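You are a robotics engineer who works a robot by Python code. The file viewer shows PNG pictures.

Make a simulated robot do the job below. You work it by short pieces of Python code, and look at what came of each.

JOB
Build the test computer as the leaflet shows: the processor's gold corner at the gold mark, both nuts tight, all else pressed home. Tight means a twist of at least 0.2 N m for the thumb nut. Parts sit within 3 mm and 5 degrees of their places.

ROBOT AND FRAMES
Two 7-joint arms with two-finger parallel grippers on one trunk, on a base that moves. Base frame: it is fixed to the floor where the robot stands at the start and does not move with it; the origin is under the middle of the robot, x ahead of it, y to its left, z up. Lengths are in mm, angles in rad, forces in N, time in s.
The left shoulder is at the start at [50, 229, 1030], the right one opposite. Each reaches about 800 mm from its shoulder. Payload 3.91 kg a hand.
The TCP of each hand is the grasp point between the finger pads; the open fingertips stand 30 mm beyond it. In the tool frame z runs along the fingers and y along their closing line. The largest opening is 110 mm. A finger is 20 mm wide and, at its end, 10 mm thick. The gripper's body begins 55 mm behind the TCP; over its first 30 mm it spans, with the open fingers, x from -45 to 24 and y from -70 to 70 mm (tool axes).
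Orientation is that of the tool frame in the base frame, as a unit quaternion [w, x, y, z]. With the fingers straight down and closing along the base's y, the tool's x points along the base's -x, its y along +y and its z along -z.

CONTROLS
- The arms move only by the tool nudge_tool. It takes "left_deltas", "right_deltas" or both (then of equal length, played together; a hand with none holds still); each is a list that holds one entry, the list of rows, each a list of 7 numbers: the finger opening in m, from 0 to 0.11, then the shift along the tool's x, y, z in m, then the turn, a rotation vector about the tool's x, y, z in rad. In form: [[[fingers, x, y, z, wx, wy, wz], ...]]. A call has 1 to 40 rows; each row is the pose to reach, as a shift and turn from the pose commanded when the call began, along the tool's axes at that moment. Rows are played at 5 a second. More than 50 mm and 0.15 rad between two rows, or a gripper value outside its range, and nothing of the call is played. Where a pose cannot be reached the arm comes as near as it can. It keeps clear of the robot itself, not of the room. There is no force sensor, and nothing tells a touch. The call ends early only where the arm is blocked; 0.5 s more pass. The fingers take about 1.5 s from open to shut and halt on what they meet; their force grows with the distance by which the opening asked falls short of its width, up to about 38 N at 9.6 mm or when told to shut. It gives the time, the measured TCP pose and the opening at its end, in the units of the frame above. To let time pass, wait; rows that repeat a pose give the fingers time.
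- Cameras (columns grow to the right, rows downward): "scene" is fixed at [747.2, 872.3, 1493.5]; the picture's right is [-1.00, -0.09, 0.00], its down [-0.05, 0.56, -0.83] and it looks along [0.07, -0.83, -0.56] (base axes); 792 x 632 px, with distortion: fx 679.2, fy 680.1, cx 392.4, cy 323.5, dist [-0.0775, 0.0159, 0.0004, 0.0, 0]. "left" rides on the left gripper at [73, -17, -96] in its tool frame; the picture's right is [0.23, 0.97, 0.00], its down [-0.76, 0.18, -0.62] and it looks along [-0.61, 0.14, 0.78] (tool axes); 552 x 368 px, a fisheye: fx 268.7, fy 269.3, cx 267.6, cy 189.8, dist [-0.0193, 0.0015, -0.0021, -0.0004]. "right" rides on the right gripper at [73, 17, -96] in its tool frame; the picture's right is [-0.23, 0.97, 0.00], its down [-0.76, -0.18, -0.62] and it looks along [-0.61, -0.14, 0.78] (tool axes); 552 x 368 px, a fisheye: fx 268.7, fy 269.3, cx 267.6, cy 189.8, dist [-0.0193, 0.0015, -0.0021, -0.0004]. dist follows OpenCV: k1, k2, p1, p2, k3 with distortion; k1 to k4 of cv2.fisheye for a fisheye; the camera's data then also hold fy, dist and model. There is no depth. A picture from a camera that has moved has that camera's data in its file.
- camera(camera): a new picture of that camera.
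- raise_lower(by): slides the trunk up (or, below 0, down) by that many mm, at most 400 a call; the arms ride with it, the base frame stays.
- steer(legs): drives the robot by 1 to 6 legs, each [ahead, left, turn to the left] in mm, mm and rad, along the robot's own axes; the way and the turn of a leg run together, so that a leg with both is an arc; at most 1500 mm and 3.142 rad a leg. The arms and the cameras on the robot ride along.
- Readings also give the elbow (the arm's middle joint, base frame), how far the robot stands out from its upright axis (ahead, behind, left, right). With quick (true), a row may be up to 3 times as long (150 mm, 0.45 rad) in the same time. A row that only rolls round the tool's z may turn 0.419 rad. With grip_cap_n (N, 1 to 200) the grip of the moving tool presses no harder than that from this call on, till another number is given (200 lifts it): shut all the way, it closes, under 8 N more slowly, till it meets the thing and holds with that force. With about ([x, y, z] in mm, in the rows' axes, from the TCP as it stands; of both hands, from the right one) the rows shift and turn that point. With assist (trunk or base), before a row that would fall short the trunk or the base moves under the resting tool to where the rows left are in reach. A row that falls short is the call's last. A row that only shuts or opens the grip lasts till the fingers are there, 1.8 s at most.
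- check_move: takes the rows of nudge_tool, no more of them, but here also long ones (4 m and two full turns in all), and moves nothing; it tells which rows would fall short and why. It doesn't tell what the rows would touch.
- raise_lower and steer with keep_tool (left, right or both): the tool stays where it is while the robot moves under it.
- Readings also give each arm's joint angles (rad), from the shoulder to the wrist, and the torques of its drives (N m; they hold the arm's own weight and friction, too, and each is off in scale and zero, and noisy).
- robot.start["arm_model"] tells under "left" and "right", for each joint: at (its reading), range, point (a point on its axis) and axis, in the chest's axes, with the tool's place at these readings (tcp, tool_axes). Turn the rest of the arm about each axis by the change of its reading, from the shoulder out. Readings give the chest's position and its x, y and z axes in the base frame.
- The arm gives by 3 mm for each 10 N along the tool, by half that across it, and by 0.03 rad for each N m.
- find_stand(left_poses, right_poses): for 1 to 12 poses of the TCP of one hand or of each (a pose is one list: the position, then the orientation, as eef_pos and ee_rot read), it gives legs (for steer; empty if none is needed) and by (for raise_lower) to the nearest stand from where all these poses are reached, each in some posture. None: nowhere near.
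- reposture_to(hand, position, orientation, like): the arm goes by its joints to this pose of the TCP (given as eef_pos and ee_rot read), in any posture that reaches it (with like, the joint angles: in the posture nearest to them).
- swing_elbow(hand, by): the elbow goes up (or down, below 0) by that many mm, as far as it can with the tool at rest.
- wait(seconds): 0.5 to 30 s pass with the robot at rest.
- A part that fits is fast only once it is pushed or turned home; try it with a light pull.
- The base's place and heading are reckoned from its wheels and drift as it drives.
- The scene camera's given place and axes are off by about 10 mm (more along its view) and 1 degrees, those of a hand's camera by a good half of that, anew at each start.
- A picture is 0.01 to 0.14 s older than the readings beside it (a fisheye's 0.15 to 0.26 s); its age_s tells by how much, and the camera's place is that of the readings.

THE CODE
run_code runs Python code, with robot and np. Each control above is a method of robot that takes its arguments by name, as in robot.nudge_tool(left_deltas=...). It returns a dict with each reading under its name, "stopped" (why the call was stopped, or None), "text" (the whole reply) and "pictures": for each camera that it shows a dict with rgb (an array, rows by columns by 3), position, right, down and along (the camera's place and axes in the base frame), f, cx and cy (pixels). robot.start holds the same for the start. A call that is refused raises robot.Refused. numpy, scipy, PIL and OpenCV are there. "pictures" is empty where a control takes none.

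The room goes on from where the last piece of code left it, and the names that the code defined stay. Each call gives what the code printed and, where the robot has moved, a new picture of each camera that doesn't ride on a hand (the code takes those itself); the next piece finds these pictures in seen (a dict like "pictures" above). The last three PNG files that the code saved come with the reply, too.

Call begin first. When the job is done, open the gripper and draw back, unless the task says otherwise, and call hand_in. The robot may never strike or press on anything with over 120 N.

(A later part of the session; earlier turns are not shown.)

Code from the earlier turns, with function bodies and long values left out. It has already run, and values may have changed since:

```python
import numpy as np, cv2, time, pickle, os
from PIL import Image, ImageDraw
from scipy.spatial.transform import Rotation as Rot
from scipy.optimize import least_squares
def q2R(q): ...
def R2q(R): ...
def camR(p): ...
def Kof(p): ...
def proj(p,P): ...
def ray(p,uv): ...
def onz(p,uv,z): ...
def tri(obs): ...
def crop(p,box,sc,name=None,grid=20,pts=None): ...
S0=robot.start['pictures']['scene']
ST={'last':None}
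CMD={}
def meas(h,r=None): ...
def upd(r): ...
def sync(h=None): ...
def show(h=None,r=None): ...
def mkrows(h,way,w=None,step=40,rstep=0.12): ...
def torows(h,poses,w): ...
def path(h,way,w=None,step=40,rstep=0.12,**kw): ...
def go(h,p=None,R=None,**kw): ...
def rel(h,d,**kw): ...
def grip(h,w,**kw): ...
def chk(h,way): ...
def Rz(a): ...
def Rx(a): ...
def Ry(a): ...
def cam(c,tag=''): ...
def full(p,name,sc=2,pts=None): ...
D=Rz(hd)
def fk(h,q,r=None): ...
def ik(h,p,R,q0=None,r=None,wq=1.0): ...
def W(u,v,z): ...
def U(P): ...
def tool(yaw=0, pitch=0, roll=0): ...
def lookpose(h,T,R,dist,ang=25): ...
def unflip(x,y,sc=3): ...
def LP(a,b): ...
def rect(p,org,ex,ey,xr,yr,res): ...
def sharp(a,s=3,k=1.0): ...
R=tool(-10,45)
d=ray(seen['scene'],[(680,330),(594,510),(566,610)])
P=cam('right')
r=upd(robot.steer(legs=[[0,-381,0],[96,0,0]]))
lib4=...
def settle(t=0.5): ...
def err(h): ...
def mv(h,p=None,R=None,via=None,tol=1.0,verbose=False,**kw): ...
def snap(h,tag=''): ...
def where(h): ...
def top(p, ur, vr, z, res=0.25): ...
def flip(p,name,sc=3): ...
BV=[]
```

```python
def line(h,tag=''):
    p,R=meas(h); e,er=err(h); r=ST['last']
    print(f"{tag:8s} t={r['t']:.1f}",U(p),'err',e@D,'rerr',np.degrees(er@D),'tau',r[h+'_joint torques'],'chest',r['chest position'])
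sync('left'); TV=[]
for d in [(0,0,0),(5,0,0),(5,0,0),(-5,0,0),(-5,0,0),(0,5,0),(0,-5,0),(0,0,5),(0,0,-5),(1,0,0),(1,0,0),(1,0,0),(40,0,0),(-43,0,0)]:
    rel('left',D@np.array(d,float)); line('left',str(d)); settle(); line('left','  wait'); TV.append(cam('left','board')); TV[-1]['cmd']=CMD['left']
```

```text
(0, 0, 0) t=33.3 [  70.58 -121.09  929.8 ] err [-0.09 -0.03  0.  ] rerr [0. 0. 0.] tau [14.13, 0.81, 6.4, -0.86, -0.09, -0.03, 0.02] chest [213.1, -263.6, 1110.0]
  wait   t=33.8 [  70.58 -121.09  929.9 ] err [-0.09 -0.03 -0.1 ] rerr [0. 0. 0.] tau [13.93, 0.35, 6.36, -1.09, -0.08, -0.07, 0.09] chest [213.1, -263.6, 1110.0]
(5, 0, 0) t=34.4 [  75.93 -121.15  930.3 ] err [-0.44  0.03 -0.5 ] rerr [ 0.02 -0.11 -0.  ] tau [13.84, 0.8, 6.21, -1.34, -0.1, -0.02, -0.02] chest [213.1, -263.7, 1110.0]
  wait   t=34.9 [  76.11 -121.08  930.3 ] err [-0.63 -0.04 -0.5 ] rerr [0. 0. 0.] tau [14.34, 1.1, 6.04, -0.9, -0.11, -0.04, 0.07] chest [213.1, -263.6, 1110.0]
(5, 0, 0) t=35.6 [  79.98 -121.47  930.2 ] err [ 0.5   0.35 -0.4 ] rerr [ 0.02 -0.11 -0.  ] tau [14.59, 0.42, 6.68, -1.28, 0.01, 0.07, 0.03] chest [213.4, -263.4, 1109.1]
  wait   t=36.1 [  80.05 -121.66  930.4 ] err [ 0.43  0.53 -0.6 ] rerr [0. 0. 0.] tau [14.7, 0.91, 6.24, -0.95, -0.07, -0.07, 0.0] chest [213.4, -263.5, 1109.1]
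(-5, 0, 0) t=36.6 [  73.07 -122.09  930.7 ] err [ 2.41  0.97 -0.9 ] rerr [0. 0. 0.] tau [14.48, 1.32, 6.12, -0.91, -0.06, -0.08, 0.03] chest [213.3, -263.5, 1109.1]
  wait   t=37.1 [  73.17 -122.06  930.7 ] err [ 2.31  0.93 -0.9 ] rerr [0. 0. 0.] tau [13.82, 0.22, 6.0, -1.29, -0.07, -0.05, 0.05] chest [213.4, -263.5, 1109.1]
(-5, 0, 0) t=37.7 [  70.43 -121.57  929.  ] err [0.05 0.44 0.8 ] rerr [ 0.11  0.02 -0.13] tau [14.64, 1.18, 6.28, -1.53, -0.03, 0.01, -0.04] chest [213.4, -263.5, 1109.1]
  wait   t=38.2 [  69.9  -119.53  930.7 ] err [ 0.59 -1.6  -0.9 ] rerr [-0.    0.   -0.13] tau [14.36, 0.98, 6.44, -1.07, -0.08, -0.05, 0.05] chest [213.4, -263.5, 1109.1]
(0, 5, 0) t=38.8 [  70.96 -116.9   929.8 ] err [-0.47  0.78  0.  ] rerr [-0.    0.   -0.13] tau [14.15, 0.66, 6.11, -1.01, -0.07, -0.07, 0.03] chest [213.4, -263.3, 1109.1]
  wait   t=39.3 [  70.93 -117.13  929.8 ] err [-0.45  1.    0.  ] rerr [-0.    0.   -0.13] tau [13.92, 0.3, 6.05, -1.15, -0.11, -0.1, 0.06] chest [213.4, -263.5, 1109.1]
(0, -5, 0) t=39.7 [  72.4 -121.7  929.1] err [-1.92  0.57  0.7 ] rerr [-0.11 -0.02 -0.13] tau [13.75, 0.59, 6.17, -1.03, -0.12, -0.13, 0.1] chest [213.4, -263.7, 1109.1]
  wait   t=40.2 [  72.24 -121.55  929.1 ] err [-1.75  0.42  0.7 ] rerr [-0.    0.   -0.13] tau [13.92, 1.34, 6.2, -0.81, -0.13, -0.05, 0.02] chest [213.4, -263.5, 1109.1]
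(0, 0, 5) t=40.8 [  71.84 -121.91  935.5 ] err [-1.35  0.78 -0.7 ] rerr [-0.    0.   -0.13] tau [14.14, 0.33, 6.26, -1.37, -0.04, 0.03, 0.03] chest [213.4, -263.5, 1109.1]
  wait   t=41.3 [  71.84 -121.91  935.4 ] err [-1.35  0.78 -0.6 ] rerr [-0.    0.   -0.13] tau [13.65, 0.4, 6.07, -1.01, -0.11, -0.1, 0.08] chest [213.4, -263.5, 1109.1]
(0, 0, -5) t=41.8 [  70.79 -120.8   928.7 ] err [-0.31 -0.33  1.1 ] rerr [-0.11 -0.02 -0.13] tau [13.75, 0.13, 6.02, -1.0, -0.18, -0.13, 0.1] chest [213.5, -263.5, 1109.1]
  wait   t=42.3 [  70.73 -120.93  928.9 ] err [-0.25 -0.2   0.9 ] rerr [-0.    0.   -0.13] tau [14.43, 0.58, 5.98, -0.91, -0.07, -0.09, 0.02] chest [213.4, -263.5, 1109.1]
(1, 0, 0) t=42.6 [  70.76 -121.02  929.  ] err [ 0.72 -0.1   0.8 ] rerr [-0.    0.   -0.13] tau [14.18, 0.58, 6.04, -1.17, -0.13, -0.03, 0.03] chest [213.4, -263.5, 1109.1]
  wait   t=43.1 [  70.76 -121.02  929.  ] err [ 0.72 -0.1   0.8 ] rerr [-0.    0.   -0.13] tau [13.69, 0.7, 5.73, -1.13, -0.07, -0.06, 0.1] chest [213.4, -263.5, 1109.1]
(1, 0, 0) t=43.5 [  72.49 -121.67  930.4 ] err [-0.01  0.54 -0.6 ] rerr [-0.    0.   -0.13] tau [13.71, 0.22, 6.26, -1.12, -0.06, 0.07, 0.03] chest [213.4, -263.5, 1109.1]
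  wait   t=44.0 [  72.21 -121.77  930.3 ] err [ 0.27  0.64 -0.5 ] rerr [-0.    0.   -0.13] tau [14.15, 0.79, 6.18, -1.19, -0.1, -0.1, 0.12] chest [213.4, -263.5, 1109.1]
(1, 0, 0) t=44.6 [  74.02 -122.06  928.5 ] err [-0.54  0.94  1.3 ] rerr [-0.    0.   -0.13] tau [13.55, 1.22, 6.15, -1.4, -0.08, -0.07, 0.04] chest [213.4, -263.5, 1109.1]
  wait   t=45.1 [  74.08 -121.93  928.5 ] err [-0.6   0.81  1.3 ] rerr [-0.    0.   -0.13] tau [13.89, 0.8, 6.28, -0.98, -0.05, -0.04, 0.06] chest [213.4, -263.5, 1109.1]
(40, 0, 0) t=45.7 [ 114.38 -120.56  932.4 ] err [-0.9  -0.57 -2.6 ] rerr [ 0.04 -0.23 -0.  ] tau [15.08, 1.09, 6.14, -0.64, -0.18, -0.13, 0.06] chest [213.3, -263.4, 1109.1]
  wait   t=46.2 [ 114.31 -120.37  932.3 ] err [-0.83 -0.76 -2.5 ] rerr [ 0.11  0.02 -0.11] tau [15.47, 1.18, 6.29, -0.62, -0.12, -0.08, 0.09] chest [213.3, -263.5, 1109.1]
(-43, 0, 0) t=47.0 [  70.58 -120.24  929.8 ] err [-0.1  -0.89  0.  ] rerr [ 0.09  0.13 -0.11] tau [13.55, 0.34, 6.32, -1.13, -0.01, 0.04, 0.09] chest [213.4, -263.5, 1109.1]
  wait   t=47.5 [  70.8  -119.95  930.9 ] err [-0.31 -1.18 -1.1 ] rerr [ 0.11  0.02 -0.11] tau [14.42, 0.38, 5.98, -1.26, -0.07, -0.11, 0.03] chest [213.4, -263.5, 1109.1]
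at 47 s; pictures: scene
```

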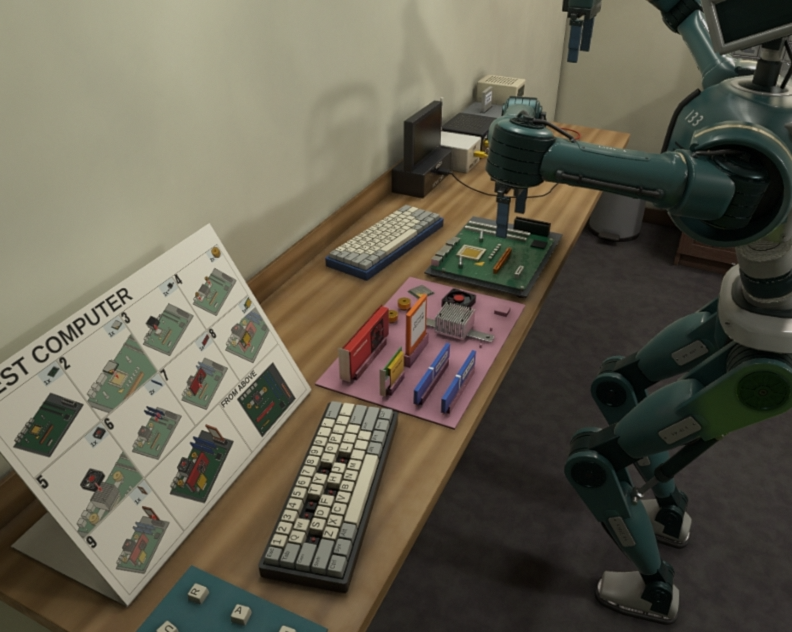

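```python
def gray(p): return cv2.cvtColor(p['rgb'],cv2.COLOR_RGB2GRAY)
def withpose(p,pos,Rc):
    q=dict(p); q['position']=np.array(pos,float); q['right'],q['down'],q['along']=Rc[:,0],Rc[:,1],Rc[:,2]; return q
def pnp(p,X,uv,prior=None):
    Rc=camR(p); c=p['position']
    def mk(x): return withpose(p,c+x[:3],Rot.from_rotvec(x[3:]/200).as_matrix()@Rc)
    def f(x):
        r=(proj(mk(x),X)-uv).ravel()
        return r if prior is None else np.r_[r,x*prior]
    s=least_squares(f,np.zeros(6),loss='soft_l1',f_scale=0.3); return mk(s.x),np.median(np.abs(s.fun))
g0=gray(TV[0]); m=np.zeros_like(g0); m[20:230,60:520]=255
m[115:,95:172]=0; m[155:,340:440]=0
pts=cv2.goodFeaturesToTrack(g0,300,0.01,6,mask=m)
X=onz(TV[0],pts[:,0],827)
Rct=TV[0]['R'].T@camR(TV[0]); ct=TV[0]['R'].T@(TV[0]['position']-TV[0]['tcp']); print(Rct,ct)
for p in TV:
    g=gray(p); ini=proj(p,X).astype(np.float32).reshape(-1,1,2)
    n,st,e=cv2.calcOpticalFlowPyrLK(g0,g,pts,ini.copy(),winSize=(11,11),maxLevel=1,flags=cv2.OPTFLOW_USE_INITIAL_FLOW,criteria=(3,50,0.001))
    ok=st[:,0]>0
    q,res=pnp(p,X[ok],n[ok,0])
    Rt=camR(q)@Rct.T; t=q['position']-Rt@ct
    print('cmd',(p['cmd'][0]-TV[0]['cmd'][0])@D,'vis',(t-TV[0]['tcp'])@D,'read',(p['tcp']-TV[0]['tcp'])@D,'rot vis',np.degrees(Rot.from_matrix(camR(q)@camR(TV[0]).T).as_rotvec()@D),'read',np.degrees(Rot.from_matrix(camR(p)@camR(TV[0]).T).as_rotvec()@D),round(res,2),p['q'])
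```

```text
[[ 0.23 -0.76 -0.61]
 [ 0.97  0.18  0.14]
 [ 0.   -0.62  0.78]] [ 71.59 -15.88 -95.86]
cmd [0. 0. 0.] vis [-0. -0.  0.] read [0. 0. 0.] rot vis [-0.  0.  0.] read [0. 0. 0.] 0.0 [1.737, 0.45, -1.735, 1.843, -1.449, 1.445, -1.77]
cmd [ 5. -0.  0.] vis [ 4.73 -0.67  0.08] read [5.54 0.01 0.4 ] rot vis [-0.09 -0.19 -0.05] read [-0.09  0.12 -0.03] 0.54 [1.735, 0.443, -1.733, 1.82, -1.447, 1.447, -1.785]
cmd [10. -0.  0.] vis [ 8.34 -1.04  0.94] read [ 9.48 -0.57  0.5 ] rot vis [-0.1  -0.46 -0.12] read [ 0.02 -0.01  0.07] 0.8 [1.754, 0.435, -1.752, 1.801, -1.429, 1.435, -1.803]
cmd [ 5. -0.  0.] vis [ 3.99 -0.96  0.84] read [ 2.59 -0.97  0.8 ] rot vis [-0.05 -0.06 -0.03] read [-0.   -0.01  0.07] 0.28 [1.756, 0.442, -1.751, 1.824, -1.431, 1.433, -1.785]
cmd [0. 0. 0.] vis [-0.   -0.38  0.05] read [-0.68  1.56  0.8 ] rot vis [-0.04  0.03  0.  ] read [-0.05  0.06 -0.  ] 0.26 [1.756, 0.447, -1.751, 1.843, -1.435, 1.433, -1.773]
cmd [-0.  5.  0.] vis [-0.26  4.1  -0.1 ] read [ 0.35  3.97 -0.1 ] rot vis [-0.05 -0.22  0.03] read [-0.04  0.11 -0.03] 0.43 [1.756, 0.461, -1.752, 1.85, -1.435, 1.433, -1.778]
cmd [0. 0. 0.] vis [ 1.03  0.08 -1.61] read [ 1.66 -0.46 -0.8 ] rot vis [-0.1  -0.08  0.08] read [-0.02  0.12  0.05] 1.23 [1.752, 0.447, -1.751, 1.84, -1.436, 1.431, -1.775]
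cmd [0. 0. 5.] vis [ 1.48 -0.95  4.73] read [ 1.26 -0.82  5.5 ] rot vis [-0.07 -0.03 -0.03] read [0.03 0.01 0.03] 0.2 [1.761, 0.443, -1.744, 1.834, -1.426, 1.442, -1.777]
cmd [0. 0. 0.] vis [ 0.16 -0.57 -0.73] read [ 0.15  0.16 -1.  ] rot vis [-0.03  0.01  0.01] read [-0.06  0.11  0.01] 0.46 [1.752, 0.447, -1.749, 1.841, -1.436, 1.433, -1.772]
cmd [1. 0. 0.] vis [ 0.3  -0.75 -0.71] read [ 0.19  0.07 -0.9 ] rot vis [-0.02  0.02  0.05] read [-0.06  0.09  0.02] 0.79 [1.752, 0.445, -1.749, 1.841, -1.436, 1.433, -1.772]
cmd [2. 0. 0.] vis [ 1.73 -1.02 -0.78] read [ 1.63 -0.68  0.4 ] rot vis [-0.08  0.09  0.11] read [0.04 0.09 0.04] 1.28 [1.751, 0.443, -1.749, 1.836, -1.436, 1.435, -1.775]
cmd [3. 0. 0.] vis [ 2.4  -0.51 -0.37] read [ 3.51 -0.84 -1.4 ] rot vis [-0.05 -0.07 -0.03] read [-0.02  0.08  0.08] 0.23 [1.751, 0.443, -1.749, 1.831, -1.436, 1.435, -1.78]
cmd [43.  0.  0.] vis [38.66  0.79  2.92] read [43.73  0.72  2.4 ] rot vis [ 0.   -1.35 -0.05] read [ 0.07  0.18 -0.02] 2.07 [1.733, 0.408, -1.74, 1.665, -1.429, 1.454, -1.908]
cmd [-0.  0.  0.] vis [-0.    0.79  0.31] read [0.22 1.15 1.  ] rot vis [-0.   -0.05  0.01] read [ 0.    0.04 -0.01] 0.21 [1.744, 0.452, -1.737, 1.845, -1.442, 1.443, -1.773]
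at 47 s; pictures: none, as the robot has not moved
```

```python
lib5=r'''
YAW={'left':0.,'right':0.}
def my(h,u,v,z,yaw=None,pitch=0,roll=0,tol=3.0,**kw):
    y0=YAW[h]; yaw=y0 if yaw is None else yaw; p0=CMD[h][0]; p1=W(u,v,z)
    n=int(np.ceil(abs(yaw-y0)/60)); via=[(p0+(p1-p0)*i/n,tool(y0+(yaw-y0)*i/n,pitch,roll)) for i in range(1,n)]
    r=mv(h,p1,tool(yaw,pitch,roll),via=via,tol=tol,**kw); YAW[h]=yaw; return r
def sheet(ps,name,nc=3,sc=1.0):
    ims=[cv2.resize(p['rgb'][::-1,::-1],None,fx=sc,fy=sc,interpolation=cv2.INTER_CUBIC) for p in ps]
    while len(ims)%nc: ims.append(ims[0]*0)
    Image.fromarray(np.vstack([np.hstack(ims[i:i+nc]) for i in range(0,len(ims),nc)])).save(name)
'''
open('lib5.py','w').write(lib5); exec(lib5)
n0=len(BV)
for u,v,z,yaw in [(120,-240,935,0),(170,-230,930,30),(130,-200,930,90),(90,-110,925,90),(160,-110,920,90),(110,-150,930,135),(80,-130,930,180),(130,-130,920,180),(90,-240,935,180),(120,-170,930,225),(110,-170,930,260),(130,-260,935,260)]:
    my('left',u,v,z,yaw,verbose=True); BV.append(snap('left','board')); BV[-1]['cmd']=CMD['left']; where('left')
sheet(BV[n0:],'a.png')
```

```text
e [-2.54  0.82  2.6 ] [-0.05 -0.36  0.11]
  e [ 0.27 -2.2   0.5 ] [-0.13  0.09 -0.25]
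left uvz [ 119.64 -237.84  934.4 ] err [ 0.36 -2.16  0.6 ] rerr [-0.11 -0.02 -0.25] w 110.1 q [1.703, 0.04, -1.707, 1.351, -1.415, 1.475, -1.845] tau [15.13, 1.05, 5.92, -1.48, -0.06, -0.04, 0.04]
  e [ 1.06 -0.05 -2.  ] [-0.04  0.36 -0.27]
  e [ 0.25 -1.62  0.1 ] [ 0.01  0.26 -0.27]
left uvz [ 170.67 -230.6   931.5 ] err [-0.67  0.6  -1.5 ] rerr [ 0.1  -0.21  0.19] w 110.1 q [1.681, -0.009, -1.724, 1.108, -1.398, 1.48, -1.525] tau [16.35, 1.84, 5.73, -1.44, -0.06, -0.12, 0.06]
  e [ 1.64  0.97 -1.6 ] [-0.01 -0.41  0.35]
  e [-2.76 -0.11  1.6 ] [-0.09  0.07 -0.12]
left uvz [ 129.16 -201.42  931.4 ] err [ 0.84  1.42 -1.4 ] rerr [-0.09  0.07 -0.12] w 110.1 q [1.772, 0.138, -1.803, 1.417, -1.342, 1.405, -0.332] tau [15.66, 1.23, 6.13, -1.43, -0.16, -0.13, 0.06]
  e [ 0.42  1.34 -1.1 ] [-0.03  0.16 -0.12]
left uvz [  89.71 -111.4   925.8 ] err [ 0.29  1.4  -0.8 ] rerr [-0.09  0.07 -0.12] w 110.1 q [1.82, 0.443, -1.85, 1.787, -1.384, 1.363, -0.278] tau [14.03, 0.31, 6.3, -1.7, -0.06, -0.05, 0.04]
  e [ 1.58 -0.93 -0.1 ] [-0.16 -0.03 -0.06]
left uvz [ 158.45 -109.16  920.1 ] err [ 1.55 -0.84 -0.1 ] rerr [-0.09  0.07 -0.12] w 110.1 q [1.761, 0.36, -1.84, 1.478, -1.375, 1.391, -0.492] tau [16.2, 1.04, 6.01, -1.41, -0.1, -0.14, 0.09]
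  e [ 1.32 -1.46 -1.5 ] [-0.02 -0.11 -0.08]
left uvz [ 108.65 -148.76  931.7 ] err [ 1.35 -1.24 -1.7 ] rerr [-0.02 -0.11  0.18] w 110.1 q [1.838, 0.304, -1.871, 1.634, -1.323, 1.344, 0.473] tau [14.41, 1.11, 5.86, -1.73, -0.14, -0.1, 0.02]
  e [ 1.05  0.27 -1.2 ] [ 0.21  0.15 -0.13]
left uvz [  79.18 -130.29  931.3 ] err [ 0.82  0.29 -1.3 ] rerr [-0.   -0.    0.11] w 110.1 q [1.911, 0.372, -1.939, 1.799, -1.307, 1.272, 1.325] tau [13.53, 0.6, 5.81, -1.79, -0.19, -0.08, 0.02]
  e [ 2.09 -1.31 -0.1 ] [ 0.15 -0.21  0.23]
left uvz [ 127.66 -128.57  919.9 ] err [ 2.34 -1.43  0.1 ] rerr [0.21 0.15 0.23] w 110.1 q [1.85, 0.326, -1.941, 1.593, -1.304, 1.293, 1.175] tau [15.49, 1.3, 5.63, -1.74, -0.19, -0.14, 0.12]
  e [-0.42 -0.49 -0.6 ] [0.09 0.13 0.11]
left uvz [  90.48 -239.38  935.5 ] err [-0.48 -0.62 -0.5 ] rerr [0.21 0.15 0.23] w 110.1 q [1.869, 0.037, -1.88, 1.48, -1.237, 1.314, 1.349] tau [14.76, 2.69, 5.87, -1.87, -0.17, -0.08, 0.07]
  e [ 0.77 -0.84 -0.7 ] [0.23 0.28 0.12]
  e [ 1.14  0.47 -0.1 ] [-0.01 -0.41  0.01]
left uvz [ 118.54 -170.17  929.6 ] err [1.46 0.17 0.4 ] rerr [-0.22  0.13  0.01] w 110.1 q [1.918, 0.194, -1.986, 1.538, -1.204, 1.262, 1.997] tau [14.88, 1.86, 5.4, -2.53, -0.16, -0.08, 0.1]
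  e [ 0.27 -1.18  1.  ] [-0.4  -0.12 -0.01]
  e [-1.56  1.77 -1.9 ] [ 0.22  0.26 -0.01]
left uvz [ 109.22 -168.58  929.7 ] err [ 0.78 -1.42  0.3 ] rerr [ 0.22  0.26 -0.01] w 110.1 q [1.979, 0.185, -2.059, 1.592, -1.148, 1.183, 2.616] tau [14.8, 1.64, 5.59, -2.89, -0.13, -0.06, 0.08]
  e [3.18 0.02 1.8 ] [ 0.01 -0.16  0.09]
  e [-1.33 -1.64 -1.7 ] [0.16 0.01 0.09]
left uvz [ 131.33 -258.36  936.8 ] err [-1.33 -1.64 -1.8 ] rerr [0.16 0.01 0.09] w 110.1 q [1.901, -0.096, -1.995, 1.222, -1.087, 1.283, 2.567] tau [15.37, 3.04, 5.19, -2.71, -0.13, -0.08, 0.11]
at 76 s; pictures: scene, a.png
```

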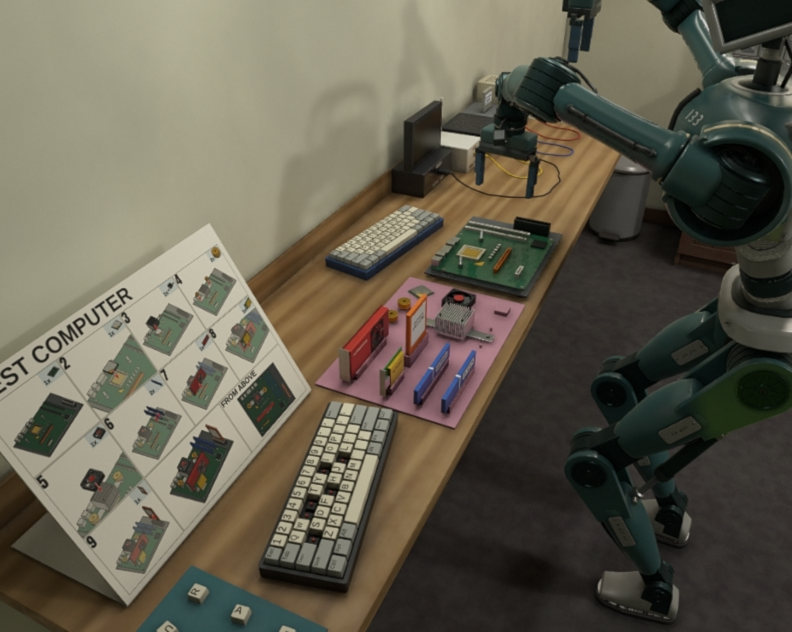

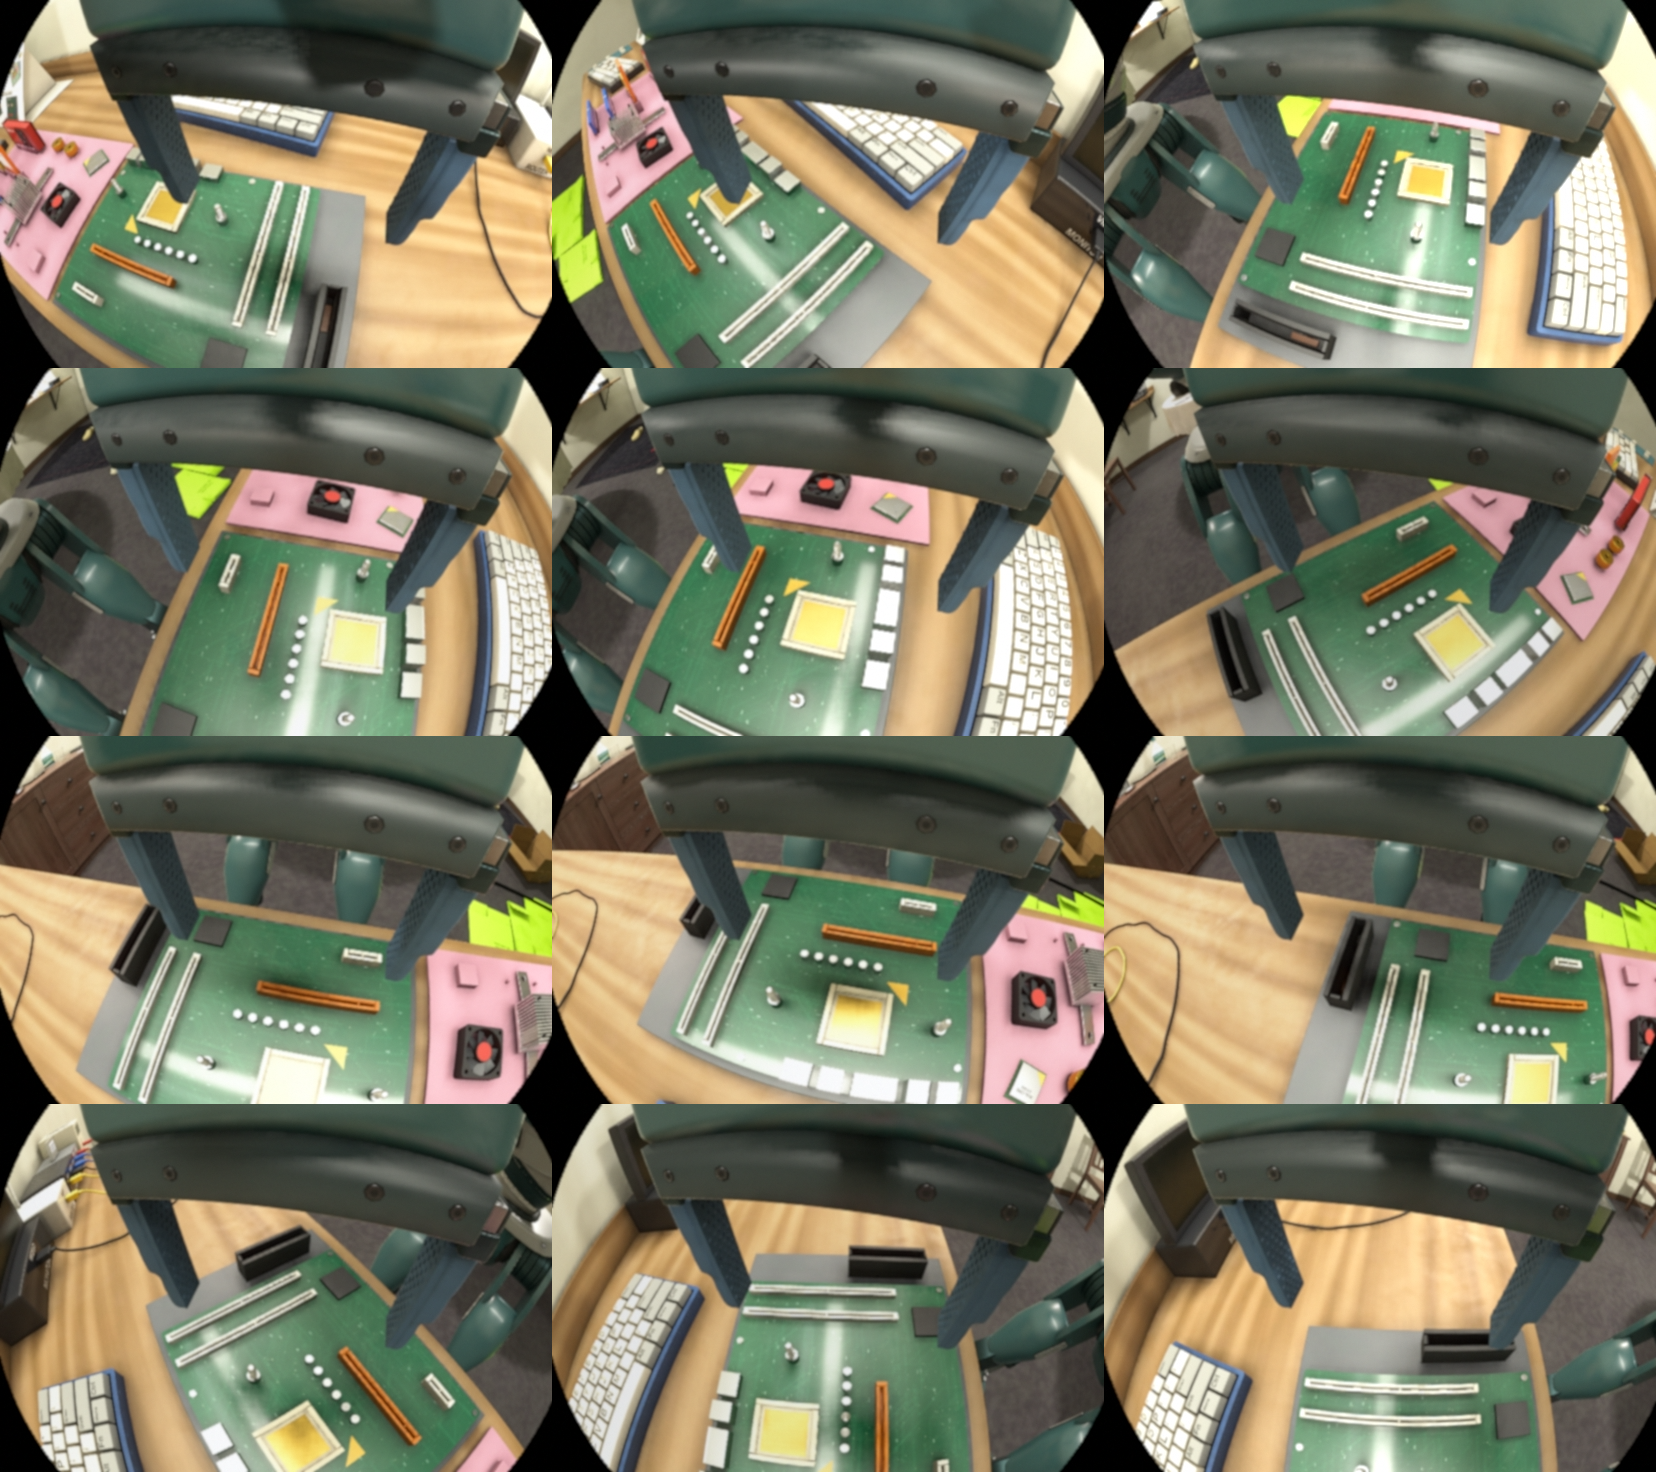

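```python
MV=[]
my('left',130,-200,990,200)
for u,v,z,yaw in [(110,40,1000,180),(100,230,1000,180),(120,230,1000,270),(120,90,1000,270),(130,270,1000,90),(110,150,1000,90),(120,250,1000,0),(30,240,1000,0),(150,60,1000,0)]:
    my('left',u,v,z,yaw); MV.append(snap('left','mat')); MV[-1]['cmd']=CMD['left']; where('left')
sheet(MV,'a.png')
```

```text
left uvz [ 110.64   38.4  1000.8 ] err [-0.64  1.6  -0.8 ] rerr [-0.23 -0.04 -0.13] w 110.1 q [2.03, 0.826, -1.915, 1.808, -1.274, 1.506, 0.92] tau [12.92, -1.54, 6.13, -1.87, -0.14, -0.08, -0.01]
left uvz [ 101.12  229.65 1000.7 ] err [-1.12  0.35 -0.7 ] rerr [-0.23 -0.04 -0.02] w 110.1 q [2.072, 1.222, -1.948, 1.677, -1.401, 1.651, 0.429] tau [10.72, -3.54, 6.24, -1.33, -0.17, -0.07, -0.02]
left uvz [119.5  230.96 999.  ] err [ 0.5  -0.96  1.  ] rerr [ 0.04  0.25 -0.06] w 110.1 q [2.1, 1.155, -2.018, 1.587, -1.365, 1.609, 1.958] tau [11.46, -4.07, 6.1, -1.12, -0.15, -0.06, 0.1]
left uvz [121.    90.25 997.8 ] err [-1.   -0.25  2.2 ] rerr [0.16 0.03 0.04] w 110.1 q [2.068, 0.916, -1.977, 1.754, -1.281, 1.517, 2.337] tau [12.7, -1.79, 6.37, -1.97, -0.1, -0.04, 0.06]
left uvz [ 131.72  270.5  1000.3 ] err [-1.72 -0.5  -0.3 ] rerr [0.23 0.12 0.04] w 110.1 q [1.977, 1.171, -1.871, 1.45, -1.424, 1.663, -1.311] tau [11.92, -3.23, 5.9, -0.9, -0.05, -0.05, 0.03]
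left uvz [ 112.23  150.1  1001.8 ] err [-2.23 -0.1  -1.8 ] rerr [0.16 0.03 0.04] w 110.1 q [1.993, 1.08, -1.857, 1.747, -1.361, 1.621, -0.929] tau [11.2, -2.1, 6.15, -2.03, -0.12, -0.08, 0.1]
left uvz [ 121.36  248.8  1001.1 ] err [-1.36  1.2  -1.1 ] rerr [ 0.09  0.13 -0.02] w 110.1 q [1.962, 1.187, -1.831, 1.539, -1.431, 1.679, -2.803] tau [11.54, -3.43, 6.18, -1.18, -0.11, -0.03, 0.12]
left uvz [ 30.28 239.21 998.9 ] err [-0.28  0.79  1.1 ] rerr [-0.02  0.11 -0.13] w 110.1 q [2.004, 1.457, -1.773, 1.923, -1.447, 1.765, -2.67] tau [7.48, -4.25, 6.11, -1.21, -0.1, -0.06, 0.06]
left uvz [ 150.03   58.51 1000.9 ] err [-0.03  1.49 -0.9 ] rerr [-0.02  0.11 -0.13] w 110.1 q [1.909, 0.803, -1.789, 1.623, -1.337, 1.587, -2.346] tau [13.9, -0.55, 6.27, -1.83, -0.12, -0.1, 0.06]
at 107 s; pictures: scene, a.png
```

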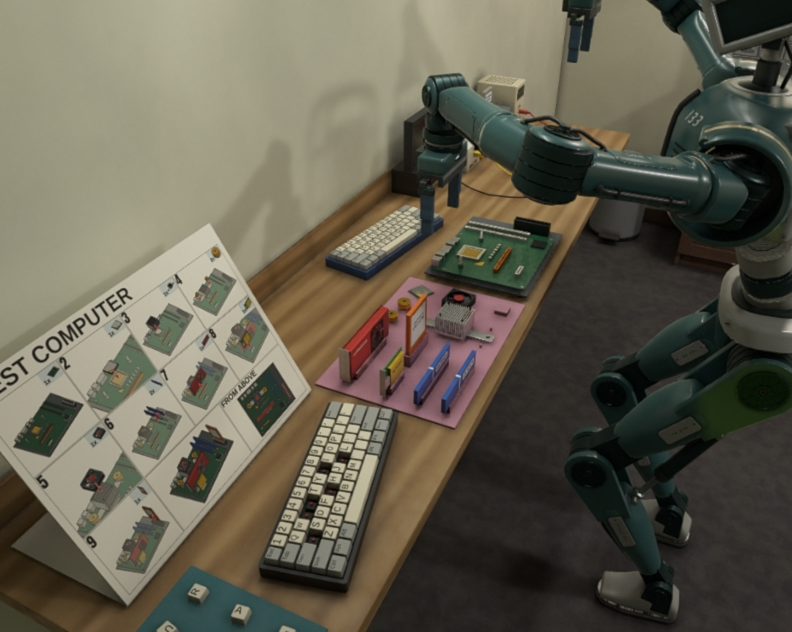

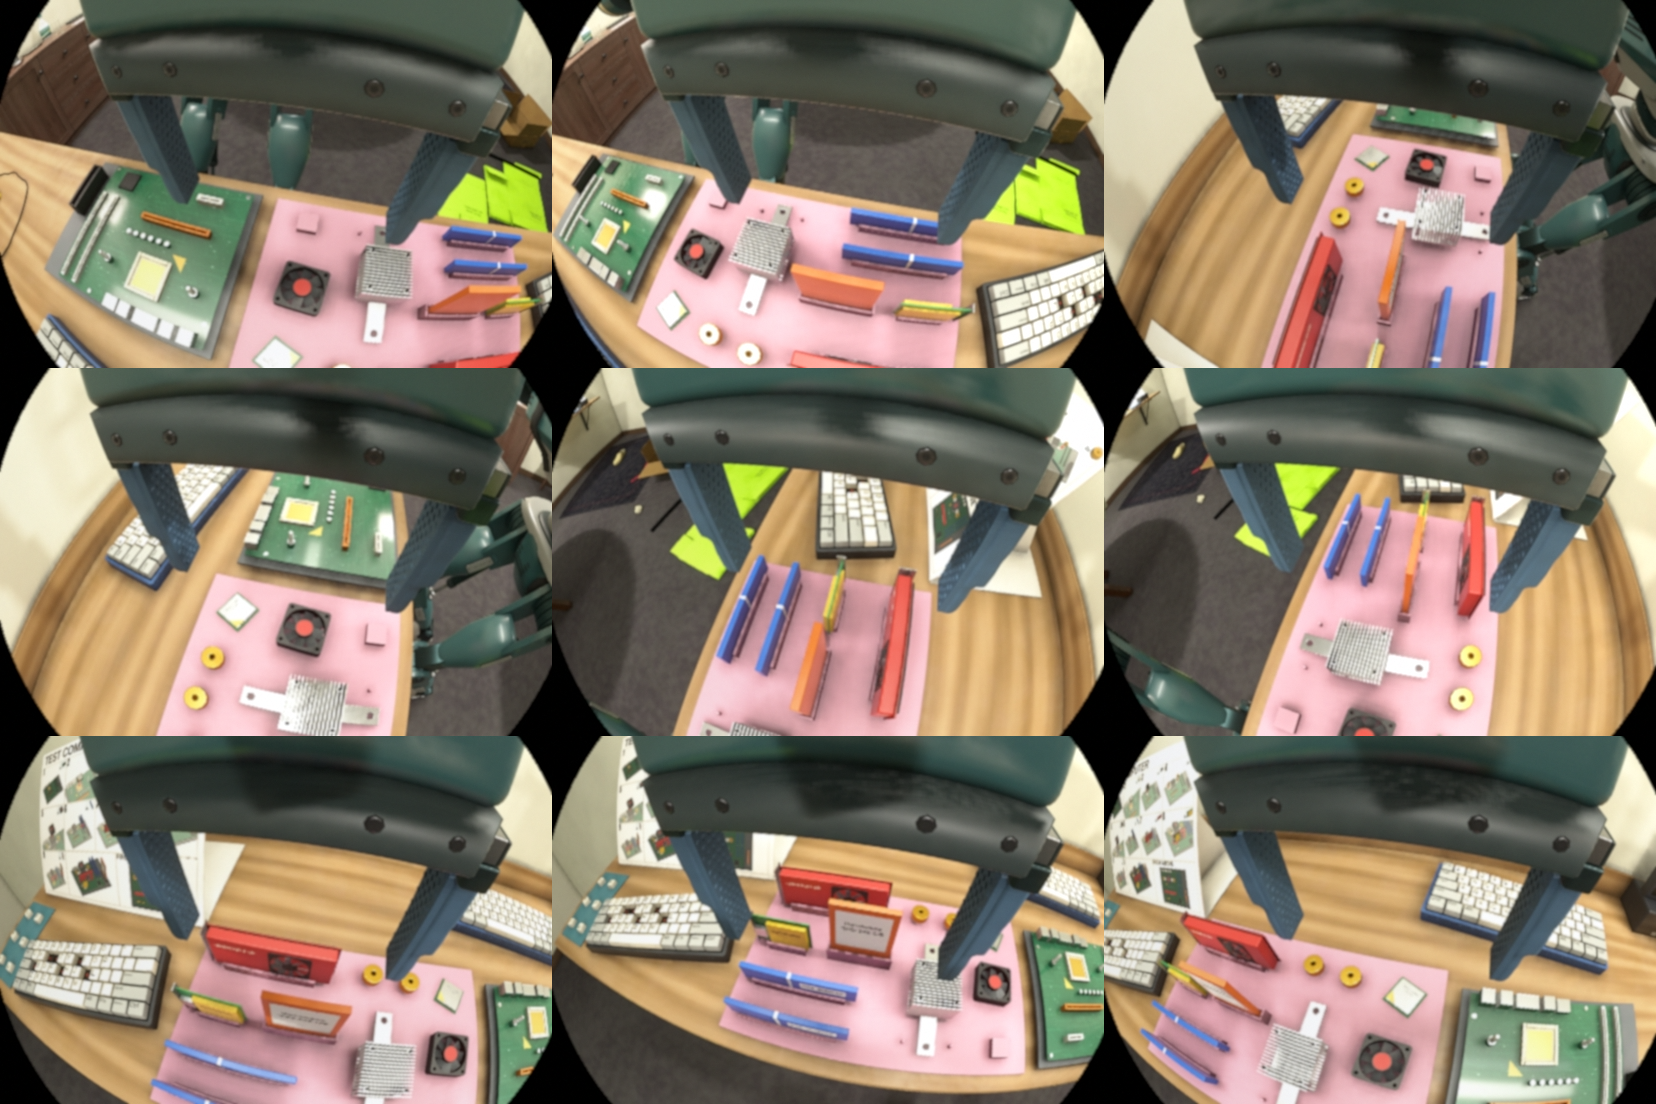

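```python
def topg(p,ur,vr,z,res=0.25,g=10,pts=None,sh=0,lab=True):
    a=top(p,ur,vr,z,res) if isinstance(p,dict) else p
    if sh: a=sharp(a,sh/res*0.6)
    im=Image.fromarray(a); d=ImageDraw.Draw(im)
    if g:
        for v in range(int(np.ceil(vr[0]/g))*g,int(vr[1])+1,g):
            X=(vr[1]-v)/res; d.line([X,0,X,7],fill=(255,255,0)); d.text((X-8,8),str(v),fill=(255,255,0),stroke_width=1,stroke_fill=(0,0,0))
        for u in range(int(np.ceil(ur[0]/g))*g,int(ur[1])+1,g):
            Y=(ur[1]-u)/res; d.line([0,Y,7,Y],fill=(255,255,0)); d.text((9,Y-5),str(u),fill=(255,255,0),stroke_width=1,stroke_fill=(0,0,0))
    if pts is not None:
        for i,q in enumerate(pts):
            X=(vr[1]-q[1])/res;Y=(ur[1]-q[0])/res; d.line([X-4,Y,X+4,Y],fill=(255,0,255)); d.line([X,Y-4,X,Y+4],fill=(255,0,255))
    return im
topg(BV[0],(-20,260),(-330,20),825,0.25,20).save('a.png')
topg(BV[10],(-20,260),(-330,20),825,0.25,20).save('b.png')
```

```text
at 107 s; pictures: a.png, b.png
```

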